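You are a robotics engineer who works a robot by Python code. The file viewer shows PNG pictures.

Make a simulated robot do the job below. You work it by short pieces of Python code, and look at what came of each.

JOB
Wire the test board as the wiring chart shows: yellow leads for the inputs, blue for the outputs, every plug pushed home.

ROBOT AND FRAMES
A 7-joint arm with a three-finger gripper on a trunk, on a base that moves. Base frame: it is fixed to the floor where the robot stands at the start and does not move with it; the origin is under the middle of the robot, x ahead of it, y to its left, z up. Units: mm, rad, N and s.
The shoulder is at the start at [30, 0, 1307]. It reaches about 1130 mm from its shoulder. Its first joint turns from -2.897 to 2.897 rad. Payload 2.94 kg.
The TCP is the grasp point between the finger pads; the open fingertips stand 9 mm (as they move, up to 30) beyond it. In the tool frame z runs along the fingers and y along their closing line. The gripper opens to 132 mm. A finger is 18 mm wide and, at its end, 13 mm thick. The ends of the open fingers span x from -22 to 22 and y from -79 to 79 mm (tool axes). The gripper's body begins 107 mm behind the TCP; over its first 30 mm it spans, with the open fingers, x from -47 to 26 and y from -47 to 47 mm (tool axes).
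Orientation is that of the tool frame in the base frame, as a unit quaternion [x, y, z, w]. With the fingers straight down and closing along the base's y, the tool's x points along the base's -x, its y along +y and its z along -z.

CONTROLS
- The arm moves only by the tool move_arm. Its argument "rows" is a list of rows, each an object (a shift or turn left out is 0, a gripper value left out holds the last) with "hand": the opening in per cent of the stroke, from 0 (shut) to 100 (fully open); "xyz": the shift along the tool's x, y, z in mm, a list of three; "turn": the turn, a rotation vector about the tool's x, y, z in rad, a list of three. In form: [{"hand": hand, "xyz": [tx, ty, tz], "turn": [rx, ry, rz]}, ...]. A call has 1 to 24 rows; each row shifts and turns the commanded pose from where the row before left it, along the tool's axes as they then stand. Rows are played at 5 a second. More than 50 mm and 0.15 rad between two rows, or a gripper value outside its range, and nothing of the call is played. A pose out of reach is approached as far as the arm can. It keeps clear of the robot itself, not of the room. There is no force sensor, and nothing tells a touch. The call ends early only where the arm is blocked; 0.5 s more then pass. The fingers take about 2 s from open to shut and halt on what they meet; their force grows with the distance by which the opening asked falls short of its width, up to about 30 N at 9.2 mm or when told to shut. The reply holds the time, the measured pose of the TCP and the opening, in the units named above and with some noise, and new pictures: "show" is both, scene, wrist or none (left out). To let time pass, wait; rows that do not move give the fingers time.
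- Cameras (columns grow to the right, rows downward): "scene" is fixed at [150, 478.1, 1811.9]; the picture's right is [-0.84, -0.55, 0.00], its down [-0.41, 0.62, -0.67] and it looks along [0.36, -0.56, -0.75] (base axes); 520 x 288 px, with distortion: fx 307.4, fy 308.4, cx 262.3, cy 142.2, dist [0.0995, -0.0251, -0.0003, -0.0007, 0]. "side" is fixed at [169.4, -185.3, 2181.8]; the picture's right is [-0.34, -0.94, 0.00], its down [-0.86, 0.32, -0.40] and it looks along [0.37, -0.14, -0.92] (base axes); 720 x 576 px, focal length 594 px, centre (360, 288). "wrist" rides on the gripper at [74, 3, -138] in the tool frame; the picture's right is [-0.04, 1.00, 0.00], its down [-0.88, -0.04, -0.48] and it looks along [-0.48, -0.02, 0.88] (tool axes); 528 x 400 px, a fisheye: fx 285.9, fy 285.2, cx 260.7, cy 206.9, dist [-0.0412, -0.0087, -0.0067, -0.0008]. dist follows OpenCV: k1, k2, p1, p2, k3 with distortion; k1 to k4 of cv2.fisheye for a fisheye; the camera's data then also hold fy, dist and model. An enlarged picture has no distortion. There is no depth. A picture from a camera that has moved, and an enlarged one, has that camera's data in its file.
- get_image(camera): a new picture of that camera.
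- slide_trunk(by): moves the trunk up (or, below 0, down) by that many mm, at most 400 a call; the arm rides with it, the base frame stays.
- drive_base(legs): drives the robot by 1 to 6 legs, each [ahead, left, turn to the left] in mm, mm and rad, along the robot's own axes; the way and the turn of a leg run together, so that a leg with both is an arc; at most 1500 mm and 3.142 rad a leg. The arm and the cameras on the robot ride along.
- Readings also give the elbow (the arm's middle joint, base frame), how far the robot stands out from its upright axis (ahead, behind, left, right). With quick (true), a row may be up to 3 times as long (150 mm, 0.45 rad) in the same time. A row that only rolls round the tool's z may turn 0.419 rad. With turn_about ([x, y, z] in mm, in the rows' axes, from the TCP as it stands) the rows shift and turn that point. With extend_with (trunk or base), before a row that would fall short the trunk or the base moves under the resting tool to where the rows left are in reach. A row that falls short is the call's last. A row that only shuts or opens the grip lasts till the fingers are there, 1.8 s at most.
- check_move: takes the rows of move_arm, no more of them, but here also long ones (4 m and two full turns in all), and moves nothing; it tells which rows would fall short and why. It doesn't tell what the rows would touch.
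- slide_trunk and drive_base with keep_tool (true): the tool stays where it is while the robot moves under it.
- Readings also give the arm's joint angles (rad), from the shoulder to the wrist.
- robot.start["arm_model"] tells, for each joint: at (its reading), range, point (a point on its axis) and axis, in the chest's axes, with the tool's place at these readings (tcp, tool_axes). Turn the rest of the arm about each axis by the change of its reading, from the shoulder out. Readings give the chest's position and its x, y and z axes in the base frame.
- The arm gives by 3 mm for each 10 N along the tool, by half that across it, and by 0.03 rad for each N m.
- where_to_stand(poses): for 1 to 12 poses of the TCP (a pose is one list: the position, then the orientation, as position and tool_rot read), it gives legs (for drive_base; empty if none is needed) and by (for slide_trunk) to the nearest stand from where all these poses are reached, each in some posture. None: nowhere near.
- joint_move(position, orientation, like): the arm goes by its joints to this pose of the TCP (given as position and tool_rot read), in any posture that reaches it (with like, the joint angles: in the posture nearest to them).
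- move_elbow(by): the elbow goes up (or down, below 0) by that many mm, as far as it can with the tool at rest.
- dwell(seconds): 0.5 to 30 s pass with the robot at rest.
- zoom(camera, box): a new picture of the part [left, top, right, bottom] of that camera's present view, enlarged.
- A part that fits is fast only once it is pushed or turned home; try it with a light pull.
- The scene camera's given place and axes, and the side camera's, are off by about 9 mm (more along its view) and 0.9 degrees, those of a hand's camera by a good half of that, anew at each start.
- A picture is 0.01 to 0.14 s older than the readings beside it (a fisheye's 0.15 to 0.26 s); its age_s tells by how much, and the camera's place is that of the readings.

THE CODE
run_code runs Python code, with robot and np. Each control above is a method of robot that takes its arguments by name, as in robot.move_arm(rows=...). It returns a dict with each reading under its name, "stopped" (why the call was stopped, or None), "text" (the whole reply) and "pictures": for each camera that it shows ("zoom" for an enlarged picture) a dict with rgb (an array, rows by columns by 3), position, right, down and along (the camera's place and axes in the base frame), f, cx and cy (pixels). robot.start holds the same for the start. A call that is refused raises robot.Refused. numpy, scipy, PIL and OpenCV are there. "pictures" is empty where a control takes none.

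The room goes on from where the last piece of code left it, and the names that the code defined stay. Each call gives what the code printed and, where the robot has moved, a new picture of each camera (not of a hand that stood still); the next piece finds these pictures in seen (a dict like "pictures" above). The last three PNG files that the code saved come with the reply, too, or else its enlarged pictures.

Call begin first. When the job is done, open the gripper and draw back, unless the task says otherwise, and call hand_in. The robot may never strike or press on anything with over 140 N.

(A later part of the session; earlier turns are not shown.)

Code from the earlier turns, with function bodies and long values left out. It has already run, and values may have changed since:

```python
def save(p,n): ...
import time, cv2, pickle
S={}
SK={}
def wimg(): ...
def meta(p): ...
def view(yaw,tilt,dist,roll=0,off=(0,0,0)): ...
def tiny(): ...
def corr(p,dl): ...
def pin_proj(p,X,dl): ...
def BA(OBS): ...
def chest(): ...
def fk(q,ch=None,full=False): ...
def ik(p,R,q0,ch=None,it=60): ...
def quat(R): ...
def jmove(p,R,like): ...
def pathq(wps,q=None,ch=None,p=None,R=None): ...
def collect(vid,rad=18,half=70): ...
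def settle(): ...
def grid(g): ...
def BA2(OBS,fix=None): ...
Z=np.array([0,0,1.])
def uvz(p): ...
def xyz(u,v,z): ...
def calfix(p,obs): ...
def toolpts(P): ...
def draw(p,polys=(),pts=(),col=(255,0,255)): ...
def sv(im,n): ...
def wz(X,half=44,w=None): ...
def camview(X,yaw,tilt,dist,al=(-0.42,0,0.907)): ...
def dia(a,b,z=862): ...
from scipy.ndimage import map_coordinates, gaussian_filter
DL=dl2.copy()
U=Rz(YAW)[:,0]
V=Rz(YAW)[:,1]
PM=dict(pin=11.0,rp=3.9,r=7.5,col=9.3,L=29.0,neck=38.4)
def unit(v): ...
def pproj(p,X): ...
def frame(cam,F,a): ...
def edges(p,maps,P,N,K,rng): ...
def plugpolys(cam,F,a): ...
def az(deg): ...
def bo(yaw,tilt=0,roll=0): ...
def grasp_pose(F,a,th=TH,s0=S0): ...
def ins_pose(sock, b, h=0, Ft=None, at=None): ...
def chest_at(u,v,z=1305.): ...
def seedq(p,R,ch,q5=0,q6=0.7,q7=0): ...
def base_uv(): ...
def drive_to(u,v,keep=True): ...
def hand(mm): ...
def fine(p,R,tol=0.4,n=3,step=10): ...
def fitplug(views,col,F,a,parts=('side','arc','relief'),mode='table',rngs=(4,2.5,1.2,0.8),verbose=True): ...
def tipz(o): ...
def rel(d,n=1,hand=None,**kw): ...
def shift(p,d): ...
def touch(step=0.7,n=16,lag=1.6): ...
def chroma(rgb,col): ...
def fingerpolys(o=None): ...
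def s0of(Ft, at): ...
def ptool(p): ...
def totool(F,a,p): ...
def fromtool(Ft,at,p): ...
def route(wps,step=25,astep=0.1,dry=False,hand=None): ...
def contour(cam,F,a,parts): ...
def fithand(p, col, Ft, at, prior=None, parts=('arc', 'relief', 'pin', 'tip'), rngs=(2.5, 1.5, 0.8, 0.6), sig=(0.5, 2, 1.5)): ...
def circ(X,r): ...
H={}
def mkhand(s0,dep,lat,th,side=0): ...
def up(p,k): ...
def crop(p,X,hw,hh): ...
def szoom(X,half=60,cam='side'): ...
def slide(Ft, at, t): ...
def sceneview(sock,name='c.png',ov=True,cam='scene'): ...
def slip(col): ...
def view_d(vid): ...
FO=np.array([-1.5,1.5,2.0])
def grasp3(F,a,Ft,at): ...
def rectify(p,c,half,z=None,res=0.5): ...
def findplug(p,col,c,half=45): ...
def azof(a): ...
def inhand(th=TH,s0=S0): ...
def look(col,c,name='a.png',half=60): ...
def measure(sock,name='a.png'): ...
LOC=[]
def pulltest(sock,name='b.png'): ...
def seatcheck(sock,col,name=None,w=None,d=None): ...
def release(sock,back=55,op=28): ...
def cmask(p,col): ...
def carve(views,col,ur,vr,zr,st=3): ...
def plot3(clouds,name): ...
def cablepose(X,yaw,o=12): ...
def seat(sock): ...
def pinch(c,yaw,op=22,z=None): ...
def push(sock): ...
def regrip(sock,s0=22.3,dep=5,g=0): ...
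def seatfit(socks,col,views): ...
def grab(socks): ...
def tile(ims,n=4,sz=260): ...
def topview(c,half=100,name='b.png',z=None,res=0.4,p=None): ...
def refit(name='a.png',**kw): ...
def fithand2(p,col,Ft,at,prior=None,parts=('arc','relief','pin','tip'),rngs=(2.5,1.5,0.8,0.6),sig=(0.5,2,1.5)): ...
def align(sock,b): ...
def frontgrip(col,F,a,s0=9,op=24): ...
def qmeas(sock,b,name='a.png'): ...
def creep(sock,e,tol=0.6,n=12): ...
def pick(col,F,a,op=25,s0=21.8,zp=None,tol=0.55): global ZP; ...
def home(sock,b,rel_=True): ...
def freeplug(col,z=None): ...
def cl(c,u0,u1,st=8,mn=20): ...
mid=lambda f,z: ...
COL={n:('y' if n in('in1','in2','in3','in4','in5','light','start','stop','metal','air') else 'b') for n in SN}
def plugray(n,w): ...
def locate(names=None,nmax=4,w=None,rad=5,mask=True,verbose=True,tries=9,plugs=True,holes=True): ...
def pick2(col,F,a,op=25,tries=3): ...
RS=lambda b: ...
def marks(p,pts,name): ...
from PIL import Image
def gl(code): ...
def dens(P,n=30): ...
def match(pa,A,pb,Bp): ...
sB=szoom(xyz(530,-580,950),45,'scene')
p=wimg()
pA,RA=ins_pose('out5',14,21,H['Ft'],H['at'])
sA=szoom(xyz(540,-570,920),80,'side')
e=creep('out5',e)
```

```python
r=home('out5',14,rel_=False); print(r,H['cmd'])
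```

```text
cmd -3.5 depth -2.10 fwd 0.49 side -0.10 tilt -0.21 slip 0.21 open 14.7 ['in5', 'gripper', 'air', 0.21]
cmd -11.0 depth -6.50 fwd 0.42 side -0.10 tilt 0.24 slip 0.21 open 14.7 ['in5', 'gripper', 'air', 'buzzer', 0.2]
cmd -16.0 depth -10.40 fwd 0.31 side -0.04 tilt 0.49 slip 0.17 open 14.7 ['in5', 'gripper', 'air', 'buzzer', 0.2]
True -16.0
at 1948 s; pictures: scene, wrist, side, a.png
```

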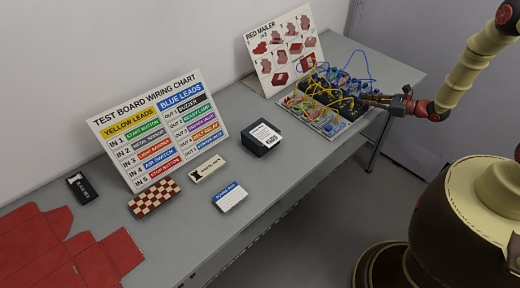

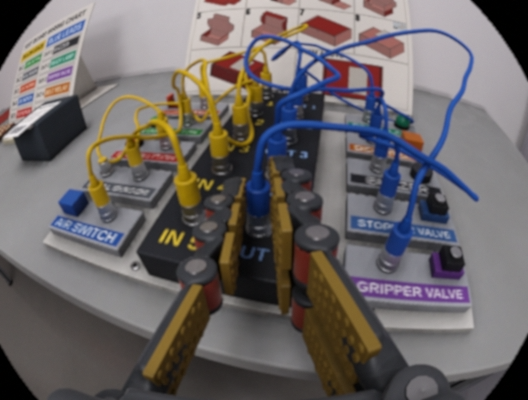

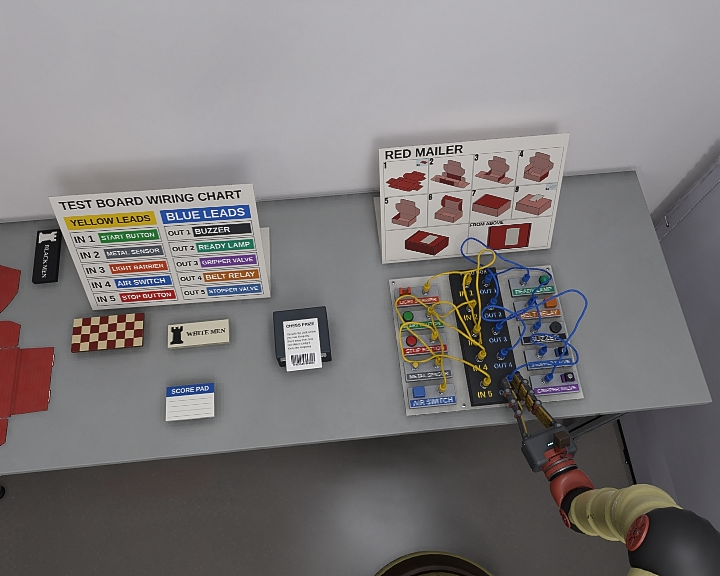

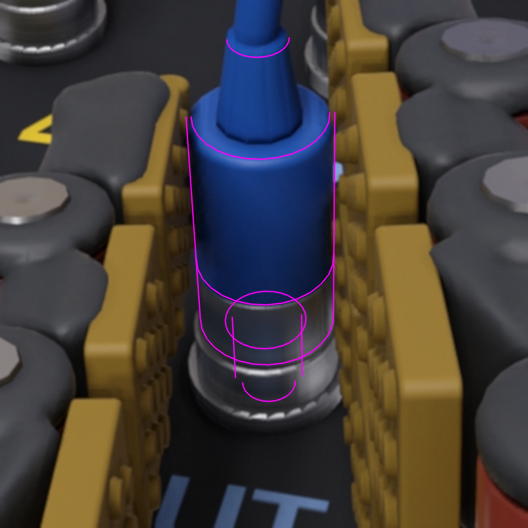

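```python
rel(-Z*1.8); settle(); H['cmd']-=1.8; qmeas('out5',14)
rel(Z*max(0,-H['cmd']-12.5),2); r=release('out5',back=50,op=25); print(r, uvz(S['p']))
```

```text
cmd -17.8 depth -10.42 fwd 0.26 side 0.01 tilt 0.71 slip 0.15 open 14.7 ['in5', 'gripper', 'air', 'buzzer', 0.31]
out5 collar gap 0.16 ['gripper', 'in5', 'out4', 'air', 0.15]
0.15821517820179984 [ 431.74 -506.88  940.7 ]
at 1953 s; pictures: scene, wrist, side, a.png, c.png
```

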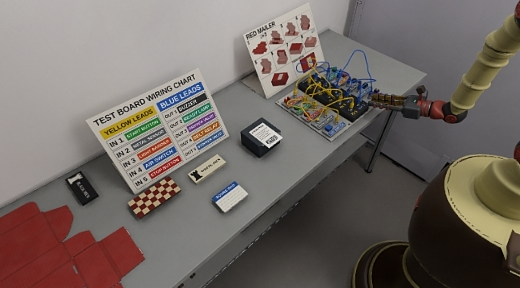

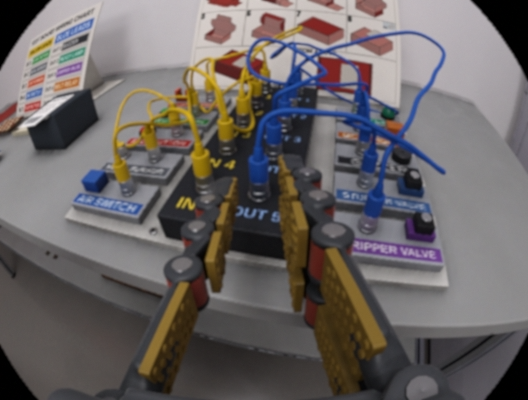

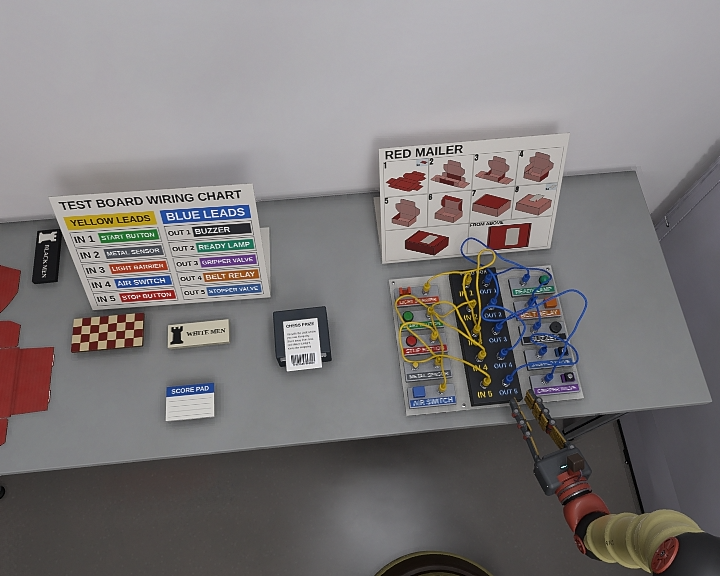

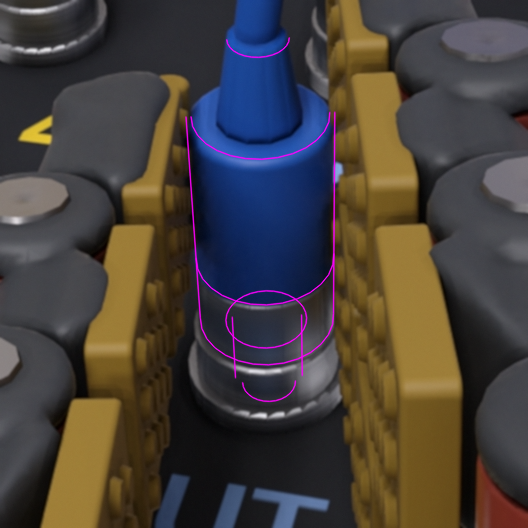

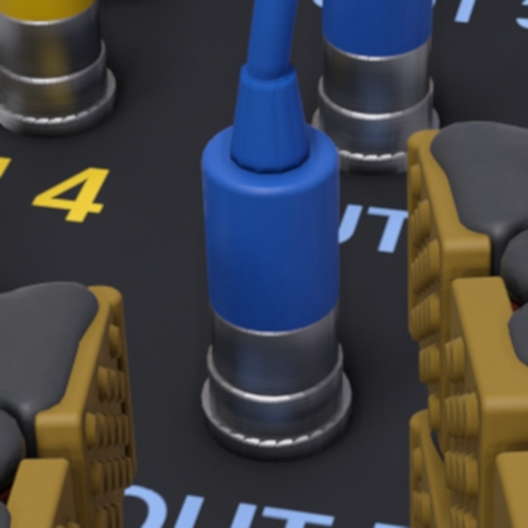

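```python
route([(xyz(395,-505,975),S['R']),(xyz(395,-470,1010),bo(-172,-70))],step=15); settle()
def montage(names,name,cols=4):
    w=corr(wimg(),DL); d=locate(w=w,verbose=False); print(uvz(d),LOC); tiles=[]
    for n in names:
        try:
            dist=np.linalg.norm(SK[n]-w['position'])
            b=shift(wz(SK[n]+Z*12,max(14,286*28/dist),w),d)
            mp=(gaussian_filter(chroma(b['rgb'],COL[n]),0.7),None); P,N,K=contour(b['position'],SK[n],-Z,('arc',)); P,N,K=P[3:-3],N[3:-3],K[3:-3]
            xy,dd,ok_,sc_=edges(b,mp,P,N,K,4); vals=-(((xy-pproj(b,P))*dd).sum(1)/sc_)[ok_]
            g=float(np.median(vals)) if len(vals) else np.nan
            print(n,'gap %.2f'%g,'n',len(vals),'spread %.2f'%(np.std(vals) if len(vals) else 0),'dist %.0f'%dist)
            im=np.array(Image.fromarray(b['rgb']).resize((300,300),Image.LANCZOS)); im=np.clip(255*(im/255.)**0.8,0,255).astype(np.uint8)
            cv2.putText(im,'%s %.2f'%(n,g),(4,16),0,0.55,(255,0,255),2)
        except Exception as ex:
            print(n,'failed',ex); im=np.zeros((300,300,3),np.uint8)
        tiles.append(im)
    while len(tiles)%cols: tiles.append(np.zeros((300,300,3),np.uint8))
    sv(np.vstack([np.hstack(tiles[i:i+cols]) for i in range(0,len(tiles),cols)]),name)
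montage(['air','metal','stop','in5','in4','in3','in2','out5','out4','gripper','stopper','buzzer'],'m.png')
```

```text
path: ik err 0.0001 margins [1.78 1.39 0.56 0.51 0.54 0.73 2.91] min|q6| 1.14 end [ 0.92 -0.08  1.05  2.05  2.32  1.14  0.09]
at [ 394.27 -469.62 1009.8 ] err [ 0.73 -0.38  0.2 ] [ 0.09 -0.4   0.05] open 24.9 q [ 0.93 -0.08  1.04  2.07  2.33  1.14  0.09]
[-1.13 -0.59 -0.77] ['gripper', 'air', 'belt', 0.15]
air gap -0.16 n 10 spread 0.04 dist 346
metal gap 0.26 n 10 spread 0.07 dist 384
stop gap -2.46 n 10 spread 0.70 dist 427
in5 gap -0.13 n 10 spread 0.07 dist 307
in4 gap -0.11 n 10 spread 0.15 dist 349
in3 gap 0.21 n 10 spread 0.12 dist 396
in2 gap 0.57 n 9 spread 0.14 dist 446
out5 gap 3.70 n 6 spread 0.29 dist 303
out4 gap nan n 0 spread 0.00 dist 346
gripper gap -0.35 n 10 spread 0.06 dist 331
stopper gap 0.00 n 10 spread 0.14 dist 371
buzzer gap -1.54 n 10 spread 0.63 dist 415
at 1956 s; pictures: scene, wrist, side, m.png
```

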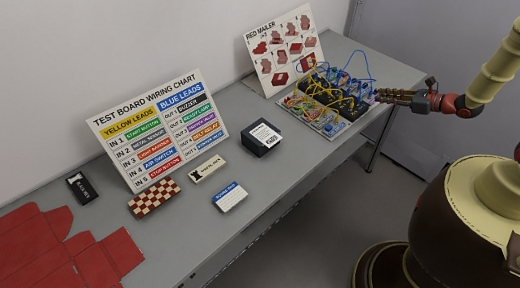

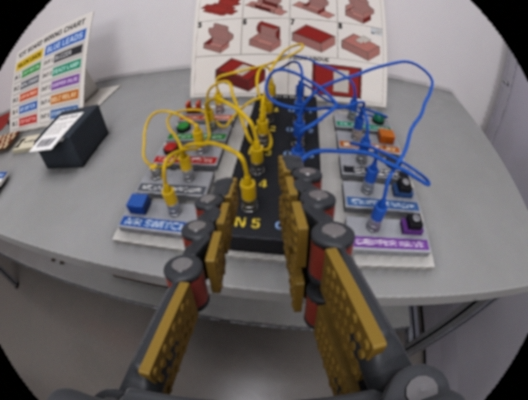

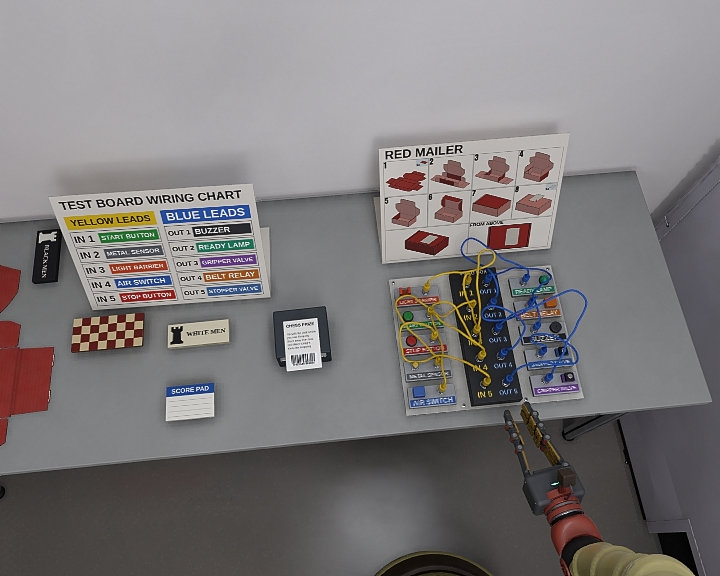

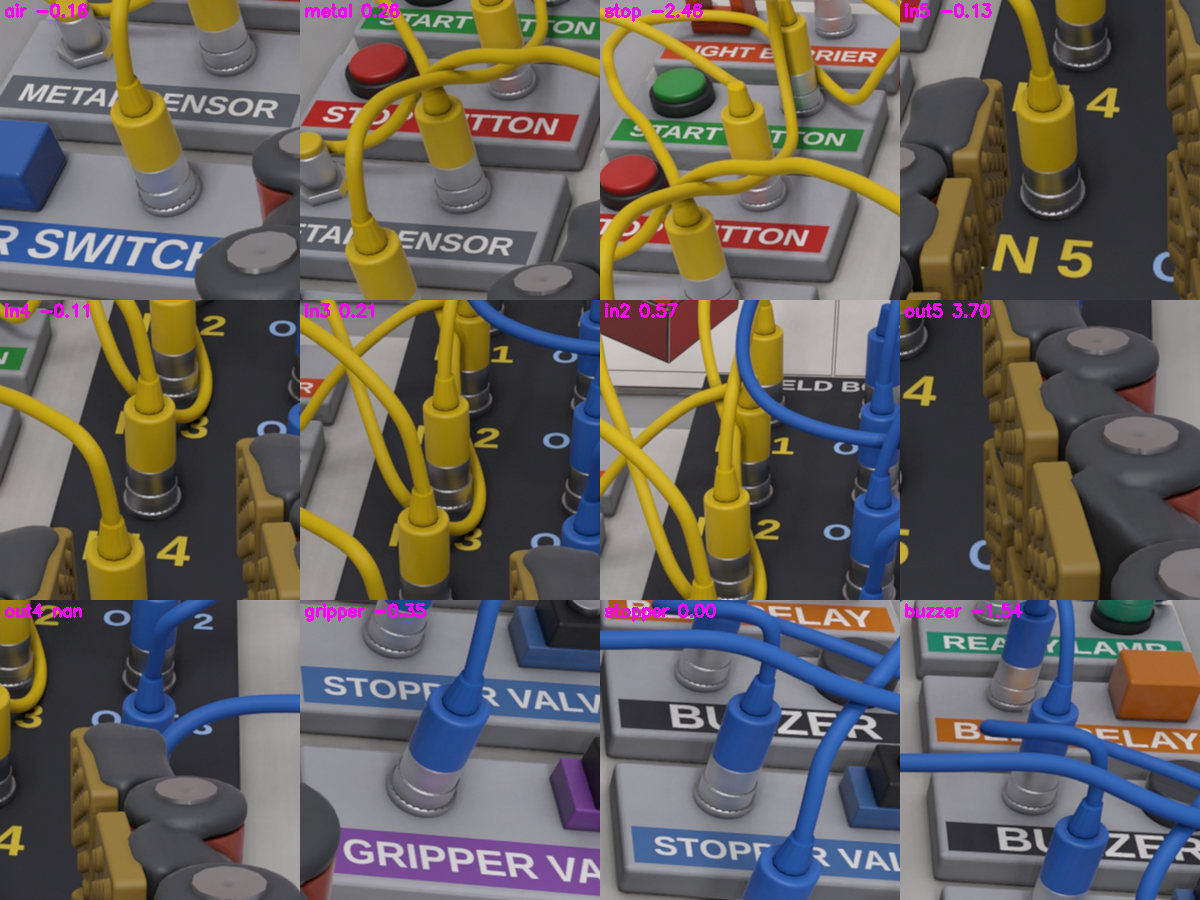

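```python
wps=[(xyz(400,-440,1120),bo(-160,-60)),(xyz(450,-330,1200),bo(-120,-30)),(xyz(500,-260,1200),bo(-60,-8)),(xyz(530,-230,1200),bo(0,0)),(xyz(560,-210,1180),bo(60,-15)),(xyz(620,-210,1120),bo(95,-45)),(xyz(660,-225,1030),bo(95,-62))]
Q=route(wps,dry=True)
for q_ in Q[::5]: print([uvz(x).round(0) for x in fk(q_[:7],None,True)[2][[3,5,6]]])
```

```text
path: ik err 0.0001 margins [1.94 0.94 0.47 0.35 0.67 0.42 1.51] min|q6| 0.73 end [-0.17  1.12  0.05  0.94 -0.97  1.59 -0.92]
[array([  44., -427., 1545.]), array([ 156., -510., 1154.]), array([ 219., -497., 1126.])]
[array([ -14., -372., 1614.]), array([ 234., -512., 1312.]), array([ 282., -484., 1268.])]
[array([   6., -363., 1625.]), array([ 338., -472., 1401.]), array([ 365., -441., 1344.])]
[array([  50., -358., 1617.]), array([ 421., -421., 1442.]), array([ 432., -393., 1379.])]
[array([  90., -344., 1605.]), array([ 477., -363., 1457.]), array([ 478., -343., 1390.])]
[array([ 124., -321., 1590.]), array([ 519., -292., 1465.]), array([ 514., -284., 1396.])]
[array([ 132., -312., 1585.]), array([ 527., -266., 1467.]), array([ 523., -262., 1397.])]
[array([ 136., -303., 1583.]), array([ 530., -242., 1468.]), array([ 528., -241., 1398.])]
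[array([ 150., -293., 1574.]), array([ 544., -221., 1465.]), array([ 541., -222., 1395.])]
[array([ 180., -278., 1553.]), array([ 573., -191., 1454.]), array([ 566., -199., 1385.])]
[array([ 201., -261., 1534.]), array([ 592., -157., 1442.]), array([ 583., -171., 1374.])]
[array([ 232., -222., 1494.]), array([ 609.,  -85., 1389.]), array([ 603., -117., 1328.])]
[array([ 251., -184., 1455.]), array([ 603.,  -21., 1310.]), array([ 608.,  -71., 1260.])]
at 1956 s; pictures: none, as the robot has not moved
```

```python
route(wps,hand=hand(70)); settle()
montage(['light','start','stop','metal','air','in1','in2','in3','in4','in5','out1','out2'],'m.png')
```

```text
path: ik err 0.0001 margins [1.94 0.94 0.47 0.35 0.67 0.42 1.51] min|q6| 0.73 end [-0.17  1.12  0.05  0.94 -0.97  1.59 -0.92]
at [ 660.24 -223.77 1030.4 ] err [-0.24 -1.23 -0.4 ] [0.25 0.21 0.34] open 69.7 q [-0.17  1.07  0.11  0.95 -0.97  1.59 -0.9 ]
[-1.04  2.35  1.3 ] ['stop', 'air', 'in1', 'in4', 0.24]
light gap -0.31 n 10 spread 0.82 dist 354
start gap -0.02 n 10 spread 0.11 dist 343
stop gap -0.48 n 10 spread 0.04 dist 342
metal gap nan n 0 spread 0.00 dist 352
air gap -0.37 n 10 spread 0.10 dist 371
in1 gap -0.43 n 10 spread 0.10 dist 403
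in2 gap 0.67 n 6 spread 1.02 dist 393
in3 gap -0.59 n 10 spread 0.18 dist 392
in4 gap 0.08 n 10 spread 0.10 dist 401
in5 gap -0.54 n 10 spread 0.12 dist 418
out1 gap -0.63 n 7 spread 1.83 dist 439
out2 gap -0.43 n 10 spread 0.45 dist 430
at 1971 s; pictures: scene, wrist, side, m.png
```

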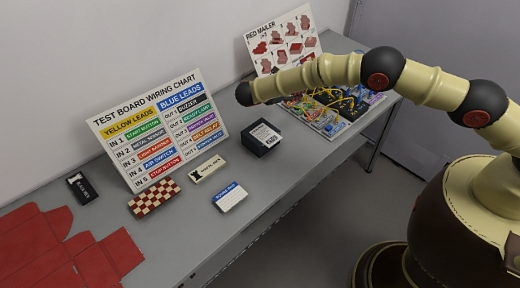

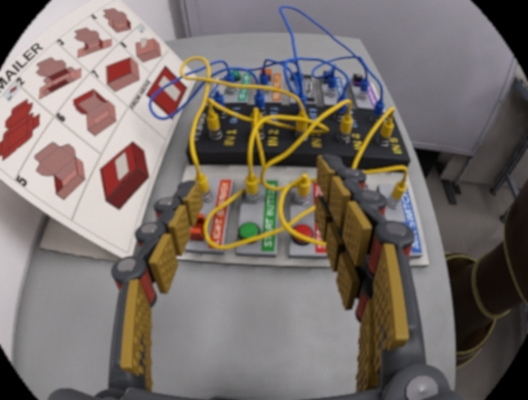

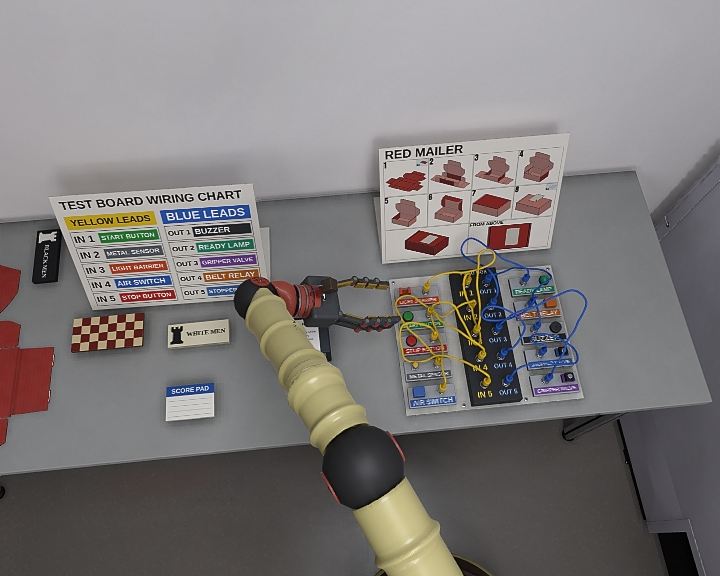

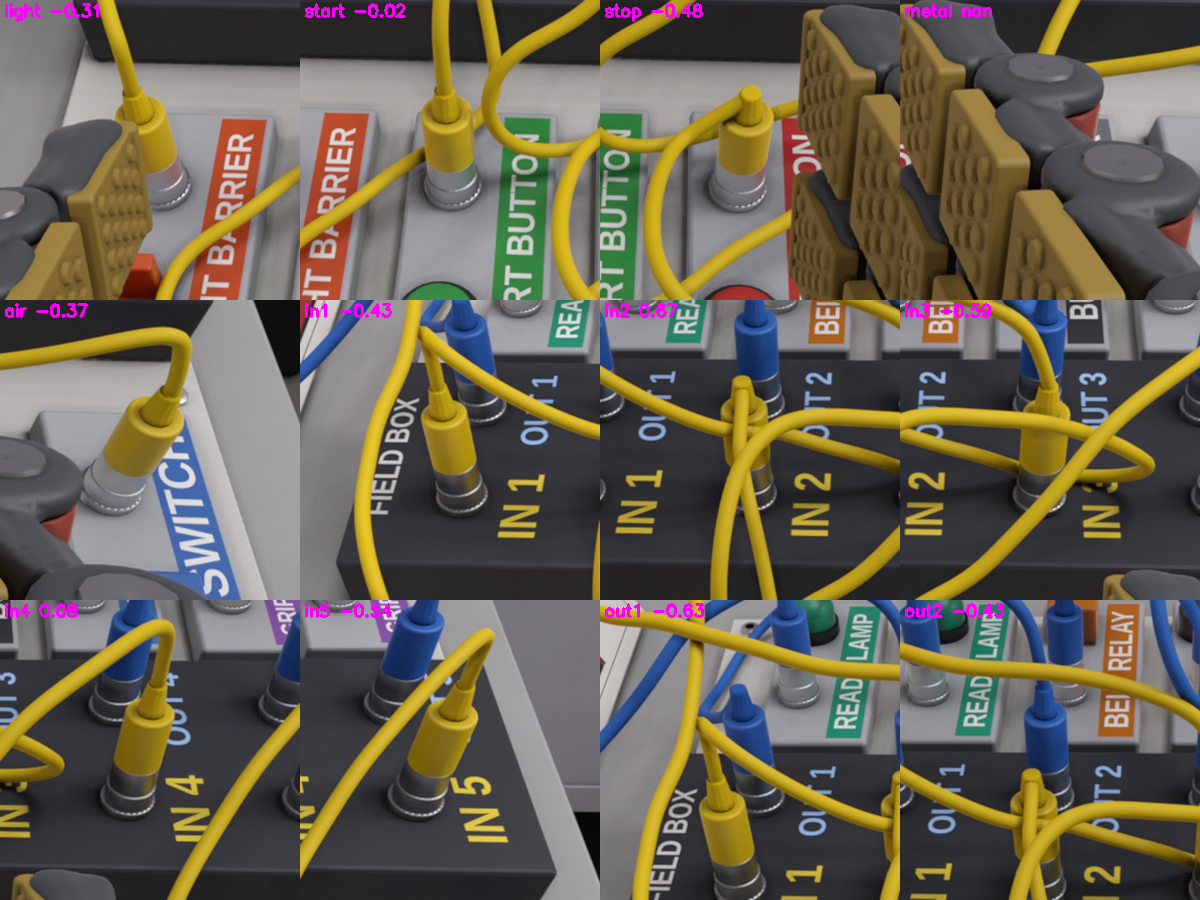

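```python
wps=[(xyz(735,-250,1020),bo(80,-62))]
Q=route(wps,dry=True); print([uvz(x).round(0) for x in fk(Q[-1,:7],None,True)[2][[3,5,6]]])
wps=[(xyz(725,-255,1030),bo(88,-60))]
Q=route(wps,dry=True); print([uvz(x).round(0) for x in fk(Q[-1,:7],None,True)[2][[3,5,6]]])
wps=[(xyz(725,-255,1030),bo(98,-60))]
Q=route(wps,dry=True); print([uvz(x).round(0) for x in fk(Q[-1,:7],None,True)[2][[3,5,6]]])
if Q[:,7].max()<1e-3: route(wps,step=15); settle()
montage(['light','metal','in1','in2','in3','out1','out2','out3'],'m.png')
save(wz(SK['in2']+Z*14,18),'a.png')
```

```text
path: ik err 0.1561 margins [2.73 0.47 0.28 0.27 1.89 0.09 1.82] min|q6| 1.70 end [-0.08  1.57 -0.16  0.33 -0.93  1.92 -1.12]
[array([ 349., -175., 1182.]), array([ 737.,  -31., 1148.]), array([ 726.,  -91., 1114.])]
path: ik err 0.0001 margins [2.74 0.54 0.32 0.34 1.9  0.2  1.81] min|q6| 1.66 end [-0.09  1.52 -0.14  0.37 -0.96  1.81 -1.2 ]
[array([ 347., -171., 1201.]), array([ 733.,  -23., 1164.]), array([ 731.,  -84., 1129.])]
path: ik err 0.0001 margins [2.73 0.85 0.49 0.73 1.86 0.44 1.93] min|q6| 1.54 end [-0.1   1.2   0.03  0.77 -1.    1.54 -1.07]
[array([ 329., -170., 1302.]), array([ 693.,  -25., 1164.]), array([ 701.,  -85., 1129.])]
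path: ik err 0.0001 margins [2.73 0.85 0.49 0.73 1.86 0.44 1.93] min|q6| 1.54 end [-0.1   1.2   0.03  0.77 -1.    1.54 -1.07]
at [ 727.2  -258.52 1030.8 ] err [-2.2   3.52 -0.8 ] [-0.01 -0.09  0.14] open 69.7 q [-0.1   1.2   0.04  0.77 -1.    1.54 -1.07]
[-0.63  1.44  1.23] ['light', 'air', 'out2', 'in4', 0.25]
light gap -0.35 n 10 spread 0.04 dist 325
metal gap -0.31 n 10 spread 1.37 dist 356
in1 gap -0.52 n 10 spread 0.12 dist 368
in2 gap 0.23 n 7 spread 0.75 dist 368
in3 gap -0.65 n 10 spread 0.15 dist 377
out1 gap -0.53 n 7 spread 0.17 dist 403
out2 gap -0.65 n 10 spread 1.29 dist 403
out3 gap -0.04 n 10 spread 0.12 dist 411
at 1973 s; pictures: scene, wrist, side, m.png, a.png
```

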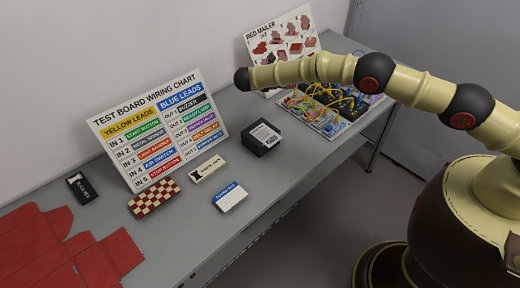

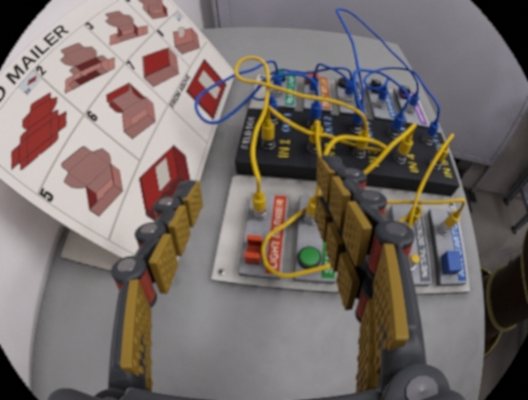

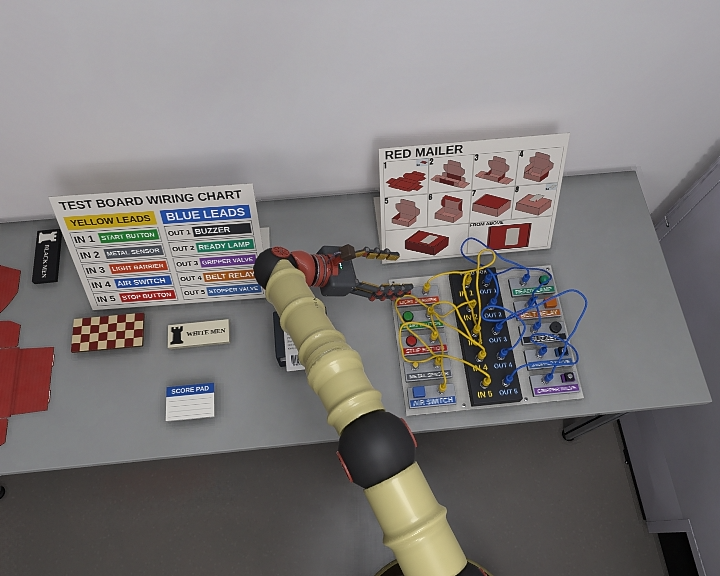

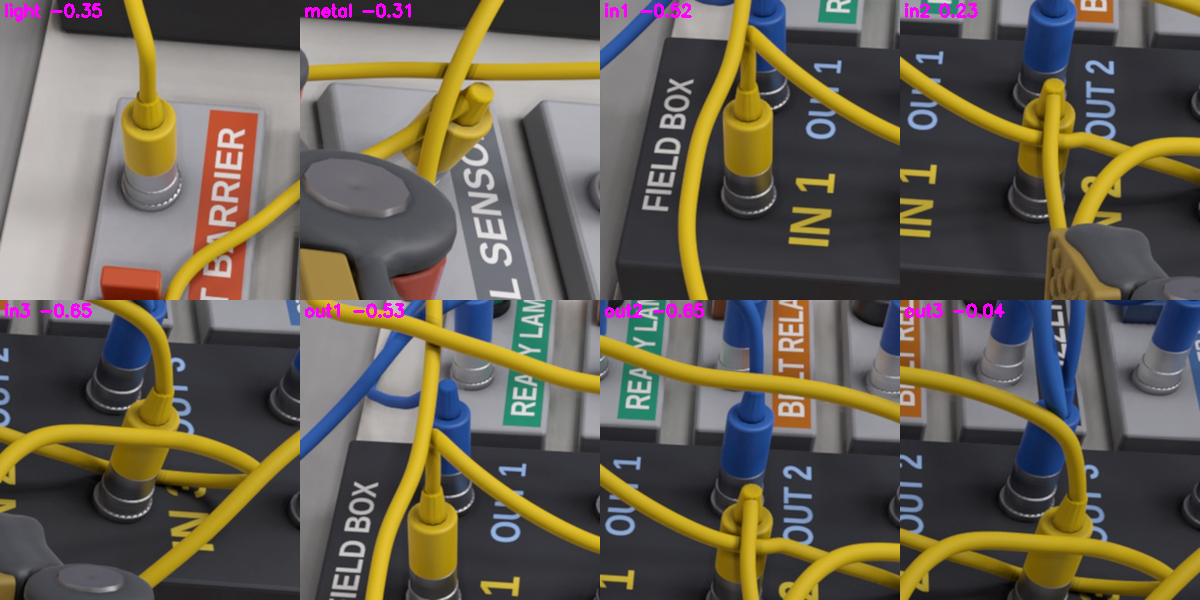

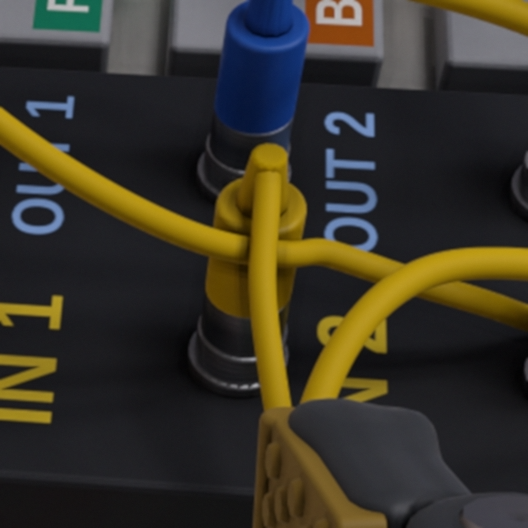

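```python
route([(xyz(690,-270,1030),bo(110,-60))],step=15); settle()
w_=corr(wimg(),DL); d_=locate(w=w_,verbose=False); print(uvz(d_),LOC)
VA=shift(wz(SK['in2']+Z*14,18,w_),d_); V1=shift(wz(SK['in1']+Z*14,18,w_),d_)
sv(np.hstack([draw(VA,plugpolys(VA['position'],SK['in2'],-Z)),draw(V1,plugpolys(V1['position'],SK['in1'],-Z))]),'a.png')
WA=shift(wz(SK['in2']+Z*60,90,w_),d_); save(WA,'c.png')
sA=szoom(SK['in2']+Z*40,60,'side'); save(sA,'b.png')
```

```text
path: ik err 0.0000 margins [2.75 1.03 0.58 0.95 1.73 0.61 2.  ] min|q6| 1.27 end [-0.11  0.89  0.2   1.16 -1.13  1.27 -0.94]
at [ 689.03 -270.33 1030.1 ] err [ 0.97  0.33 -0.1 ] [-0.25 -0.15 -0.1 ] open 69.7 q [-0.11  0.89  0.2   1.17 -1.13  1.27 -0.94]
[-0.76  1.19  0.3 ] ['start', 'air', 'out4', 'out1', 0.2]
at 1975 s; pictures: scene, wrist, side, a.png, c.png, b.png
```

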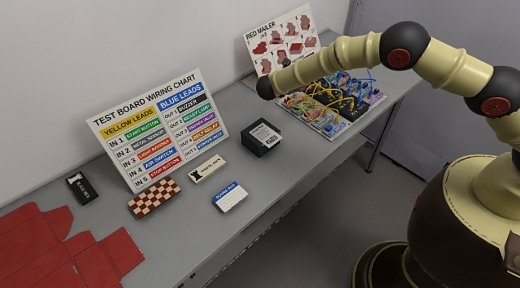

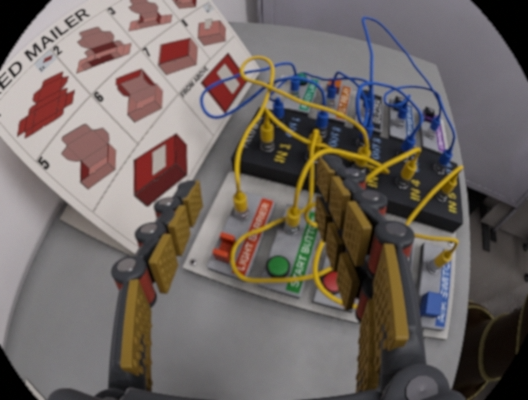

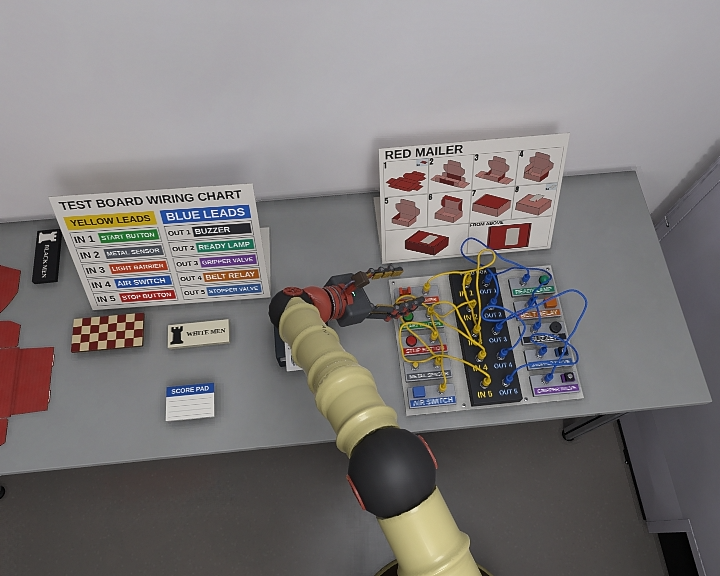

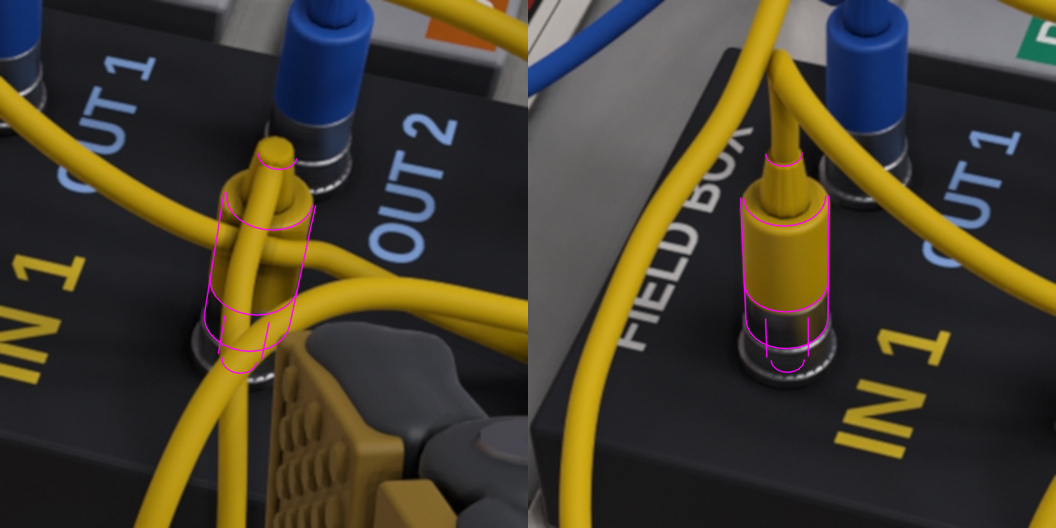

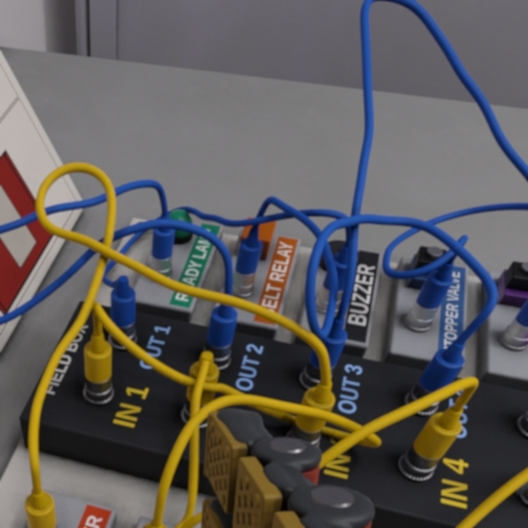

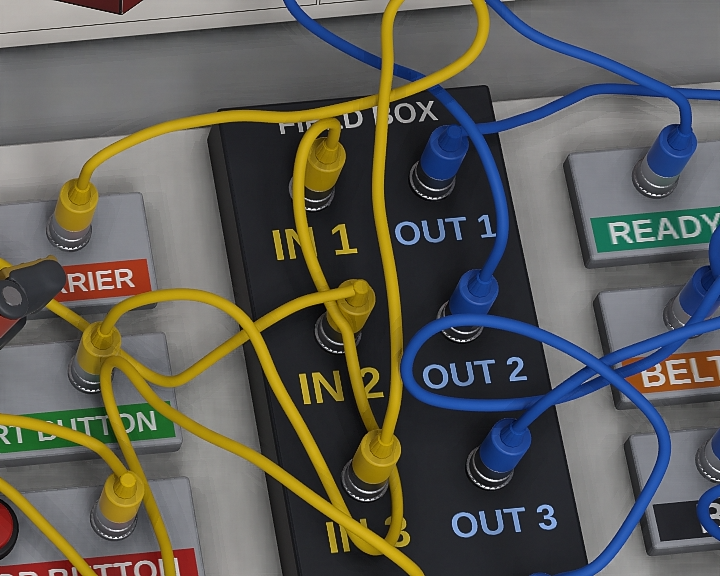

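```python
print('light lead'); match(sA,[(388,430),(396,380),(393,330),(384,260),(379,190),(384,110),(388,40)],WA,[(324,385),(325,360),(305,335),(265,310),(205,295),(160,280),(105,252),(55,230),(40,205),(50,175)])
print('lead1 slack'); match(sA,[(325,123),(302,170),(303,240),(322,295),(345,330),(355,380),(375,425)],WA,[(100,305),(115,330),(150,358),(190,380),(230,390),(270,410),(310,425)])
print('belt loop'); match(sA,[(470,318),(430,330),(408,365),(420,395),(470,405),(560,340)],WA,[(430,240),(380,218),(340,222),(316,255),(311,300),(320,330),(333,320),(330,270)])
print('in2 own'); match(sA,[(345,293),(310,300),(260,328),(215,365)],WA,[(206,357),(197,400),(195,450),(194,500)])
print('start lead'); match(sA,[(170,295),(230,310),(262,350),(290,410),(330,490)],WA,[(160,520),(172,460),(195,420),(230,400),(280,403),(340,420),(375,438)])
print(PM)
```

```text
light lead
(388, 430) [324. 376.] [ 626. -442.  938.] res 0.1
(396, 380) [309. 340.] [ 638. -444.  956.] res 0.2
(393, 330) [280. 319.] [ 654. -444.  965.] res 0.2
(384, 260) [227. 300.] [ 680. -444.  969.] res 0.4
(379, 190) [172. 284.] [ 707. -447.  970.] res 0.5
(384, 110) [115. 257.] [ 738. -454.  974.] res 0.2
(388, 40) [ 64. 234.] [ 765. -459.  977.] res 0.6
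lead1 slack
(325, 123) [100. 305.] [ 740. -434.  960.] res 0.8
(302, 170) [121. 335.] [ 725. -424.  954.] res 0.3
(303, 240) [165. 366.] [ 702. -423.  941.] res 0.3
(322, 295) [197. 382.] [ 685. -429.  929.] res 0.3
(345, 330) [223. 388.] [ 672. -437.  920.] res 0.2
(355, 380) [252. 401.] [ 655. -440.  913.] res 0.4
(375, 425) [277. 413.] [ 640. -447.  901.] res 0.1
belt loop
(470, 318) [340. 222.] [ 642. -461. 1004.] res 0.3
(430, 330) [365. 219.] [ 634. -443. 1018.] res 0.0
(408, 365) [407. 230.] [ 620. -432. 1023.] res 0.0
(420, 395) [430. 240.] [ 611. -435. 1018.] res 0.1
(470, 405) [324. 327.] [ 631. -473.  942.] res 0.0
(560, 340) [338. 225.] [ 639. -499.  980.] res 0.0
in2 own
(345, 293) [204. 369.] [ 684. -438.  930.] res 0.2
(310, 300) [199. 388.] [ 682. -424.  930.] res 0.2
(260, 328) [196. 436.] [ 679. -407.  914.] res 0.3
(215, 365) [194. 482.] [ 673. -392.  895.] res 0.4
start lead
(170, 295) [227. 402.] [ 665. -360.  993.] res 0.0
(230, 310) [214. 409.] [ 671. -388.  957.] res 0.0
(262, 350) [257. 402.] [ 654. -397.  958.] res 0.1
(290, 410) [307. 411.] [ 632. -404.  952.] res 0.2
(330, 490) [356. 428.] [ 606. -418.  933.] res 0.0
{'pin': 10.89, 'rp': 3.8609999999999998, 'r': 7.425, 'col': 9.207, 'L': 28.71, 'neck': 38.016}
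at 1975 s; pictures: none, as the robot has not moved
```

```python
print(FO,[ (o_,round(float(tipz(o_)),1)) for o_ in (0,10,15,25)])
def toppose(sock,ztip,o,yaw=0):
    R=bo(yaw,0); X=SK[sock].copy(); X[2]=ztip; return X-R@(FO+[0,0,tipz(o)]),R
wps=[(xyz(660,-270,1150),bo(95,-45)),(xyz(660,-330,1190),bo(50,-12)),toppose('in2',1150,25),toppose('in2',1010,25)]
Q=route(wps+[toppose('in2',915,15)],dry=True); print(uvz(wps[-1][0]))
if Q[:,7].max()<1e-3: route(wps,step=22,hand=hand(25)); settle()
w_=corr(wimg(),DL); d_=locate(w=w_,verbose=False); print(uvz(d_),LOC)
VB=shift(wz(SK['in2']+Z*20,26,w_),d_); sv(draw(VB,plugpolys(VB['position'],SK['in2'],-Z)),'a.png')
Image.fromarray(w_['rgb']).resize((1056,800),Image.LANCZOS).save('w.png')
```

```text
[-1.5  1.5  2. ] [(0, 26.9), (10, 28.3), (15, 28.8), (25, 29.6)]
path: ik err 0.0000 margins [2.44 1.15 0.43 0.86 1.84 0.42 1.87] min|q6| 1.00 end [ 0.42  0.91  0.16  1.06  0.01  1.   -0.15]
[ 681.67 -443.42 1041.6 ]
path: ik err 0.0000 margins [2.44 1.2  0.43 0.86 1.84 0.42 1.87] min|q6| 1.15 end [ 0.43  0.83  0.11  1.06  0.    1.15 -0.15]
at [ 681.24 -440.74 1039.  ] err [ 0.43 -2.69  2.6 ] [0.   0.   0.07] open 25.2 q [ 0.42  0.81  0.15  1.05  0.    1.14 -0.14]
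[-0.25  0.36  1.99] ['out2', 'metal', 'stopper', 'light', 0.26]
at 1984 s; pictures: scene, wrist, side, a.png, w.png
```

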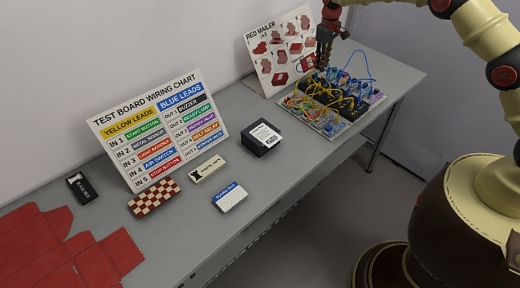

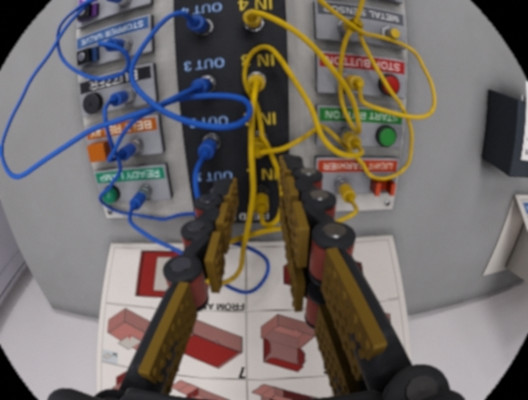

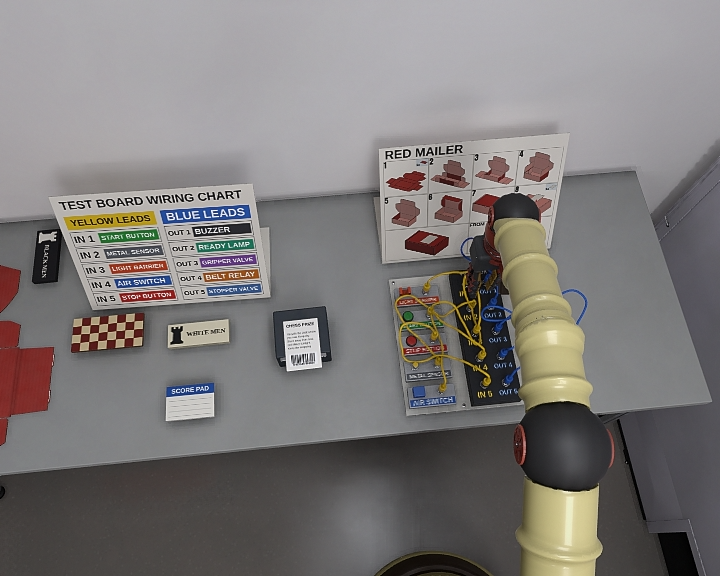

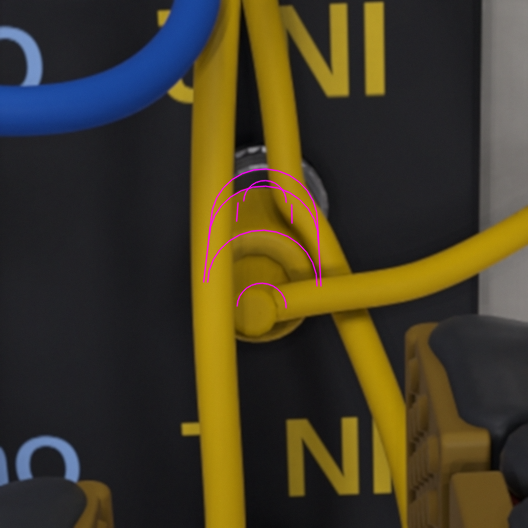

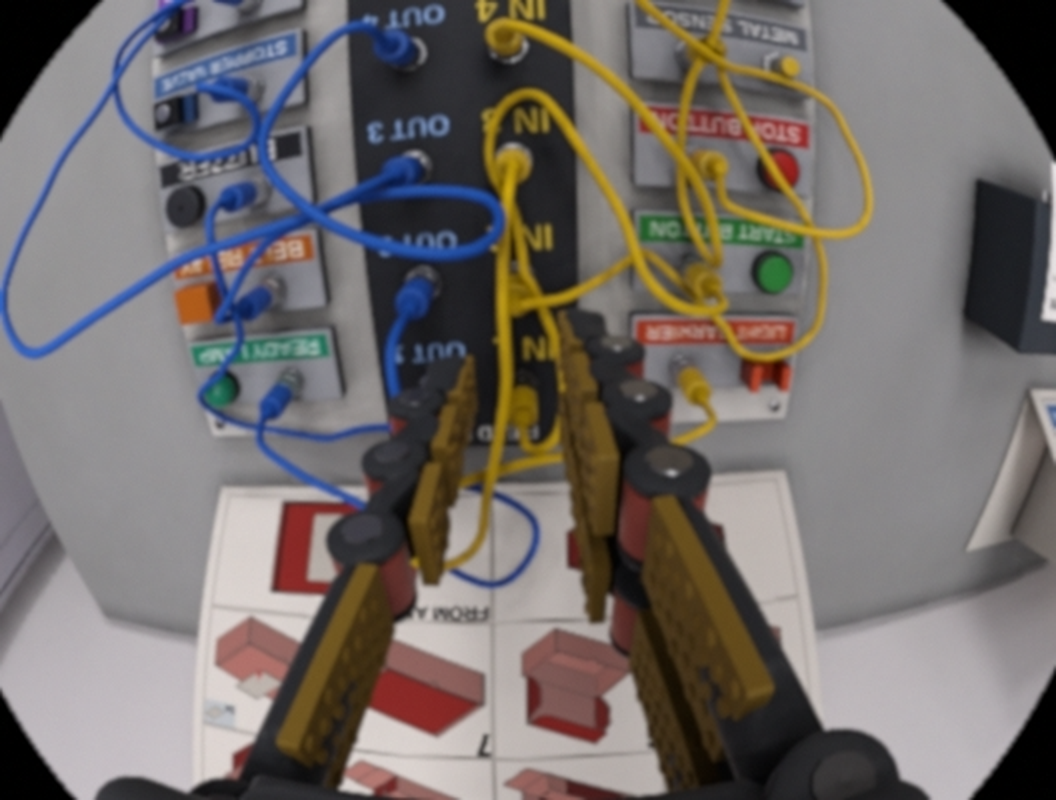

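```python
def topmove(sock,ztip,o,off=(0,0),n=None):
    w=corr(wimg(),DL); d=locate(w=w,verbose=False); t,R=ptool(w)
    tip=t+d+R@(FO+[0,0,tipz(o)]); X=SK[sock]+off[0]*U+off[1]*V; X[2]=ztip; mv=X-tip
    print('tip now',uvz(tip),'move',uvz(mv),LOC); rel(mv,n or max(2,int(np.linalg.norm(mv)/7))); settle()
topmove('in2',985,25,(0.4,-0.8)); topmove('in2',944,25,(0.4,-0.8))
w_=corr(wimg(),DL); d_=locate(w=w_,verbose=False); t_,R_=ptool(w_); print(uvz(t_+d_+R_@(FO+[0,0,tipz(25)])),LOC)
VB=shift(wz(SK['in2']+Z*28,44,w_),d_); sv(draw(VB,plugpolys(VB['position'],SK['in2'],-Z)),'a.png')
sA=szoom(SK['in2']+Z*30,45,'side'); save(sA,'b.png'); save(szoom(SK['in2']+Z*40,32,'scene'),'c.png')
```

```text
tip now [ 684.2  -440.69 1008.76] move [ -0.63  -2.04 -23.76] ['out2', 'metal', 'stopper', 'light', 0.25]
tip now [ 682.5  -442.63  985.2 ] move [  1.06  -0.09 -41.2 ] ['out3', 'light', 'ready', 'stopper', 0.25]
[ 684.5  -443.86  943.4 ] ['out3', 'stop', 'light', 'ready', 0.3]
at 1987 s; pictures: scene, wrist, side, a.png, b.png, c.png
```

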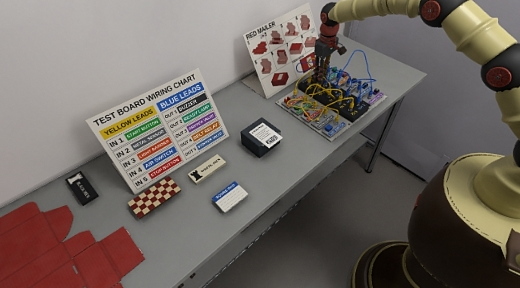

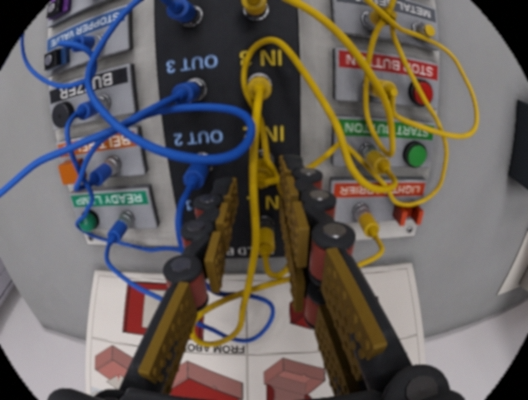

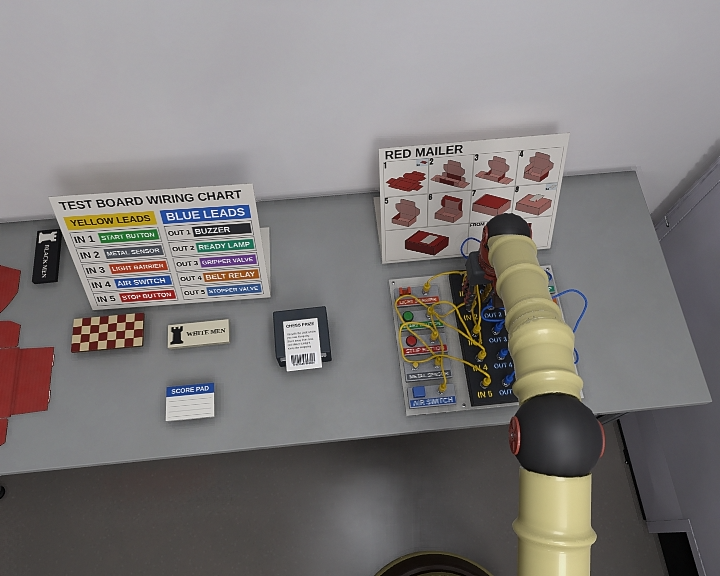

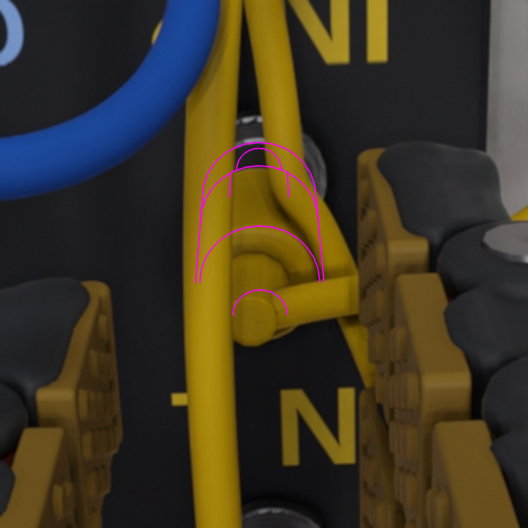

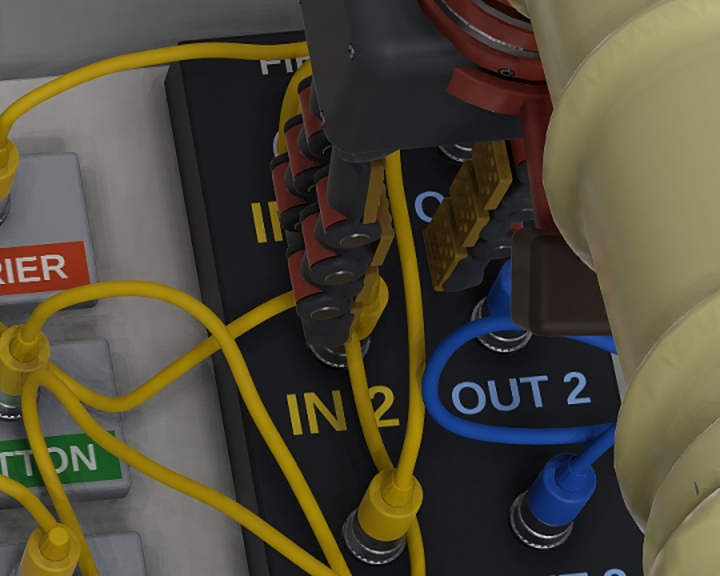

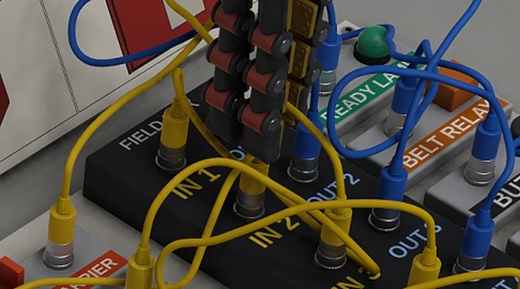

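```python
topmove('in2',930,25,(0.4,-0.8)); topmove('in2',918.5,25,(0.4,-0.8))
w_=corr(wimg(),DL); d_=locate(w=w_,verbose=False); t_,R_=ptool(w_); print(uvz(t_+d_+R_@(FO+[0,0,tipz(25)])),LOC)
VB=shift(wz(SK['in2']+Z*22,44,w_),d_); sv(draw(VB,plugpolys(VB['position'],SK['in2'],-Z)),'a.png')
sA=szoom(SK['in2']+Z*30,45,'side'); save(sA,'b.png'); save(szoom(SK['in2']+Z*30,22,'scene'),'c.png')
```

```text
tip now [ 684.5  -443.86  943.4 ] move [ -0.93   1.14 -13.4 ] ['out3', 'stop', 'light', 'ready', 0.29]
tip now [ 684.06 -441.43  930.28] move [ -0.5   -1.29 -11.78] ['out3', 'stop', 'light', 'ready', 0.32]
[ 683.84 -442.41  919.22] ['out3', 'start', 'ready', 0.2]
at 1990 s; pictures: scene, wrist, side, a.png, b.png, c.png
```

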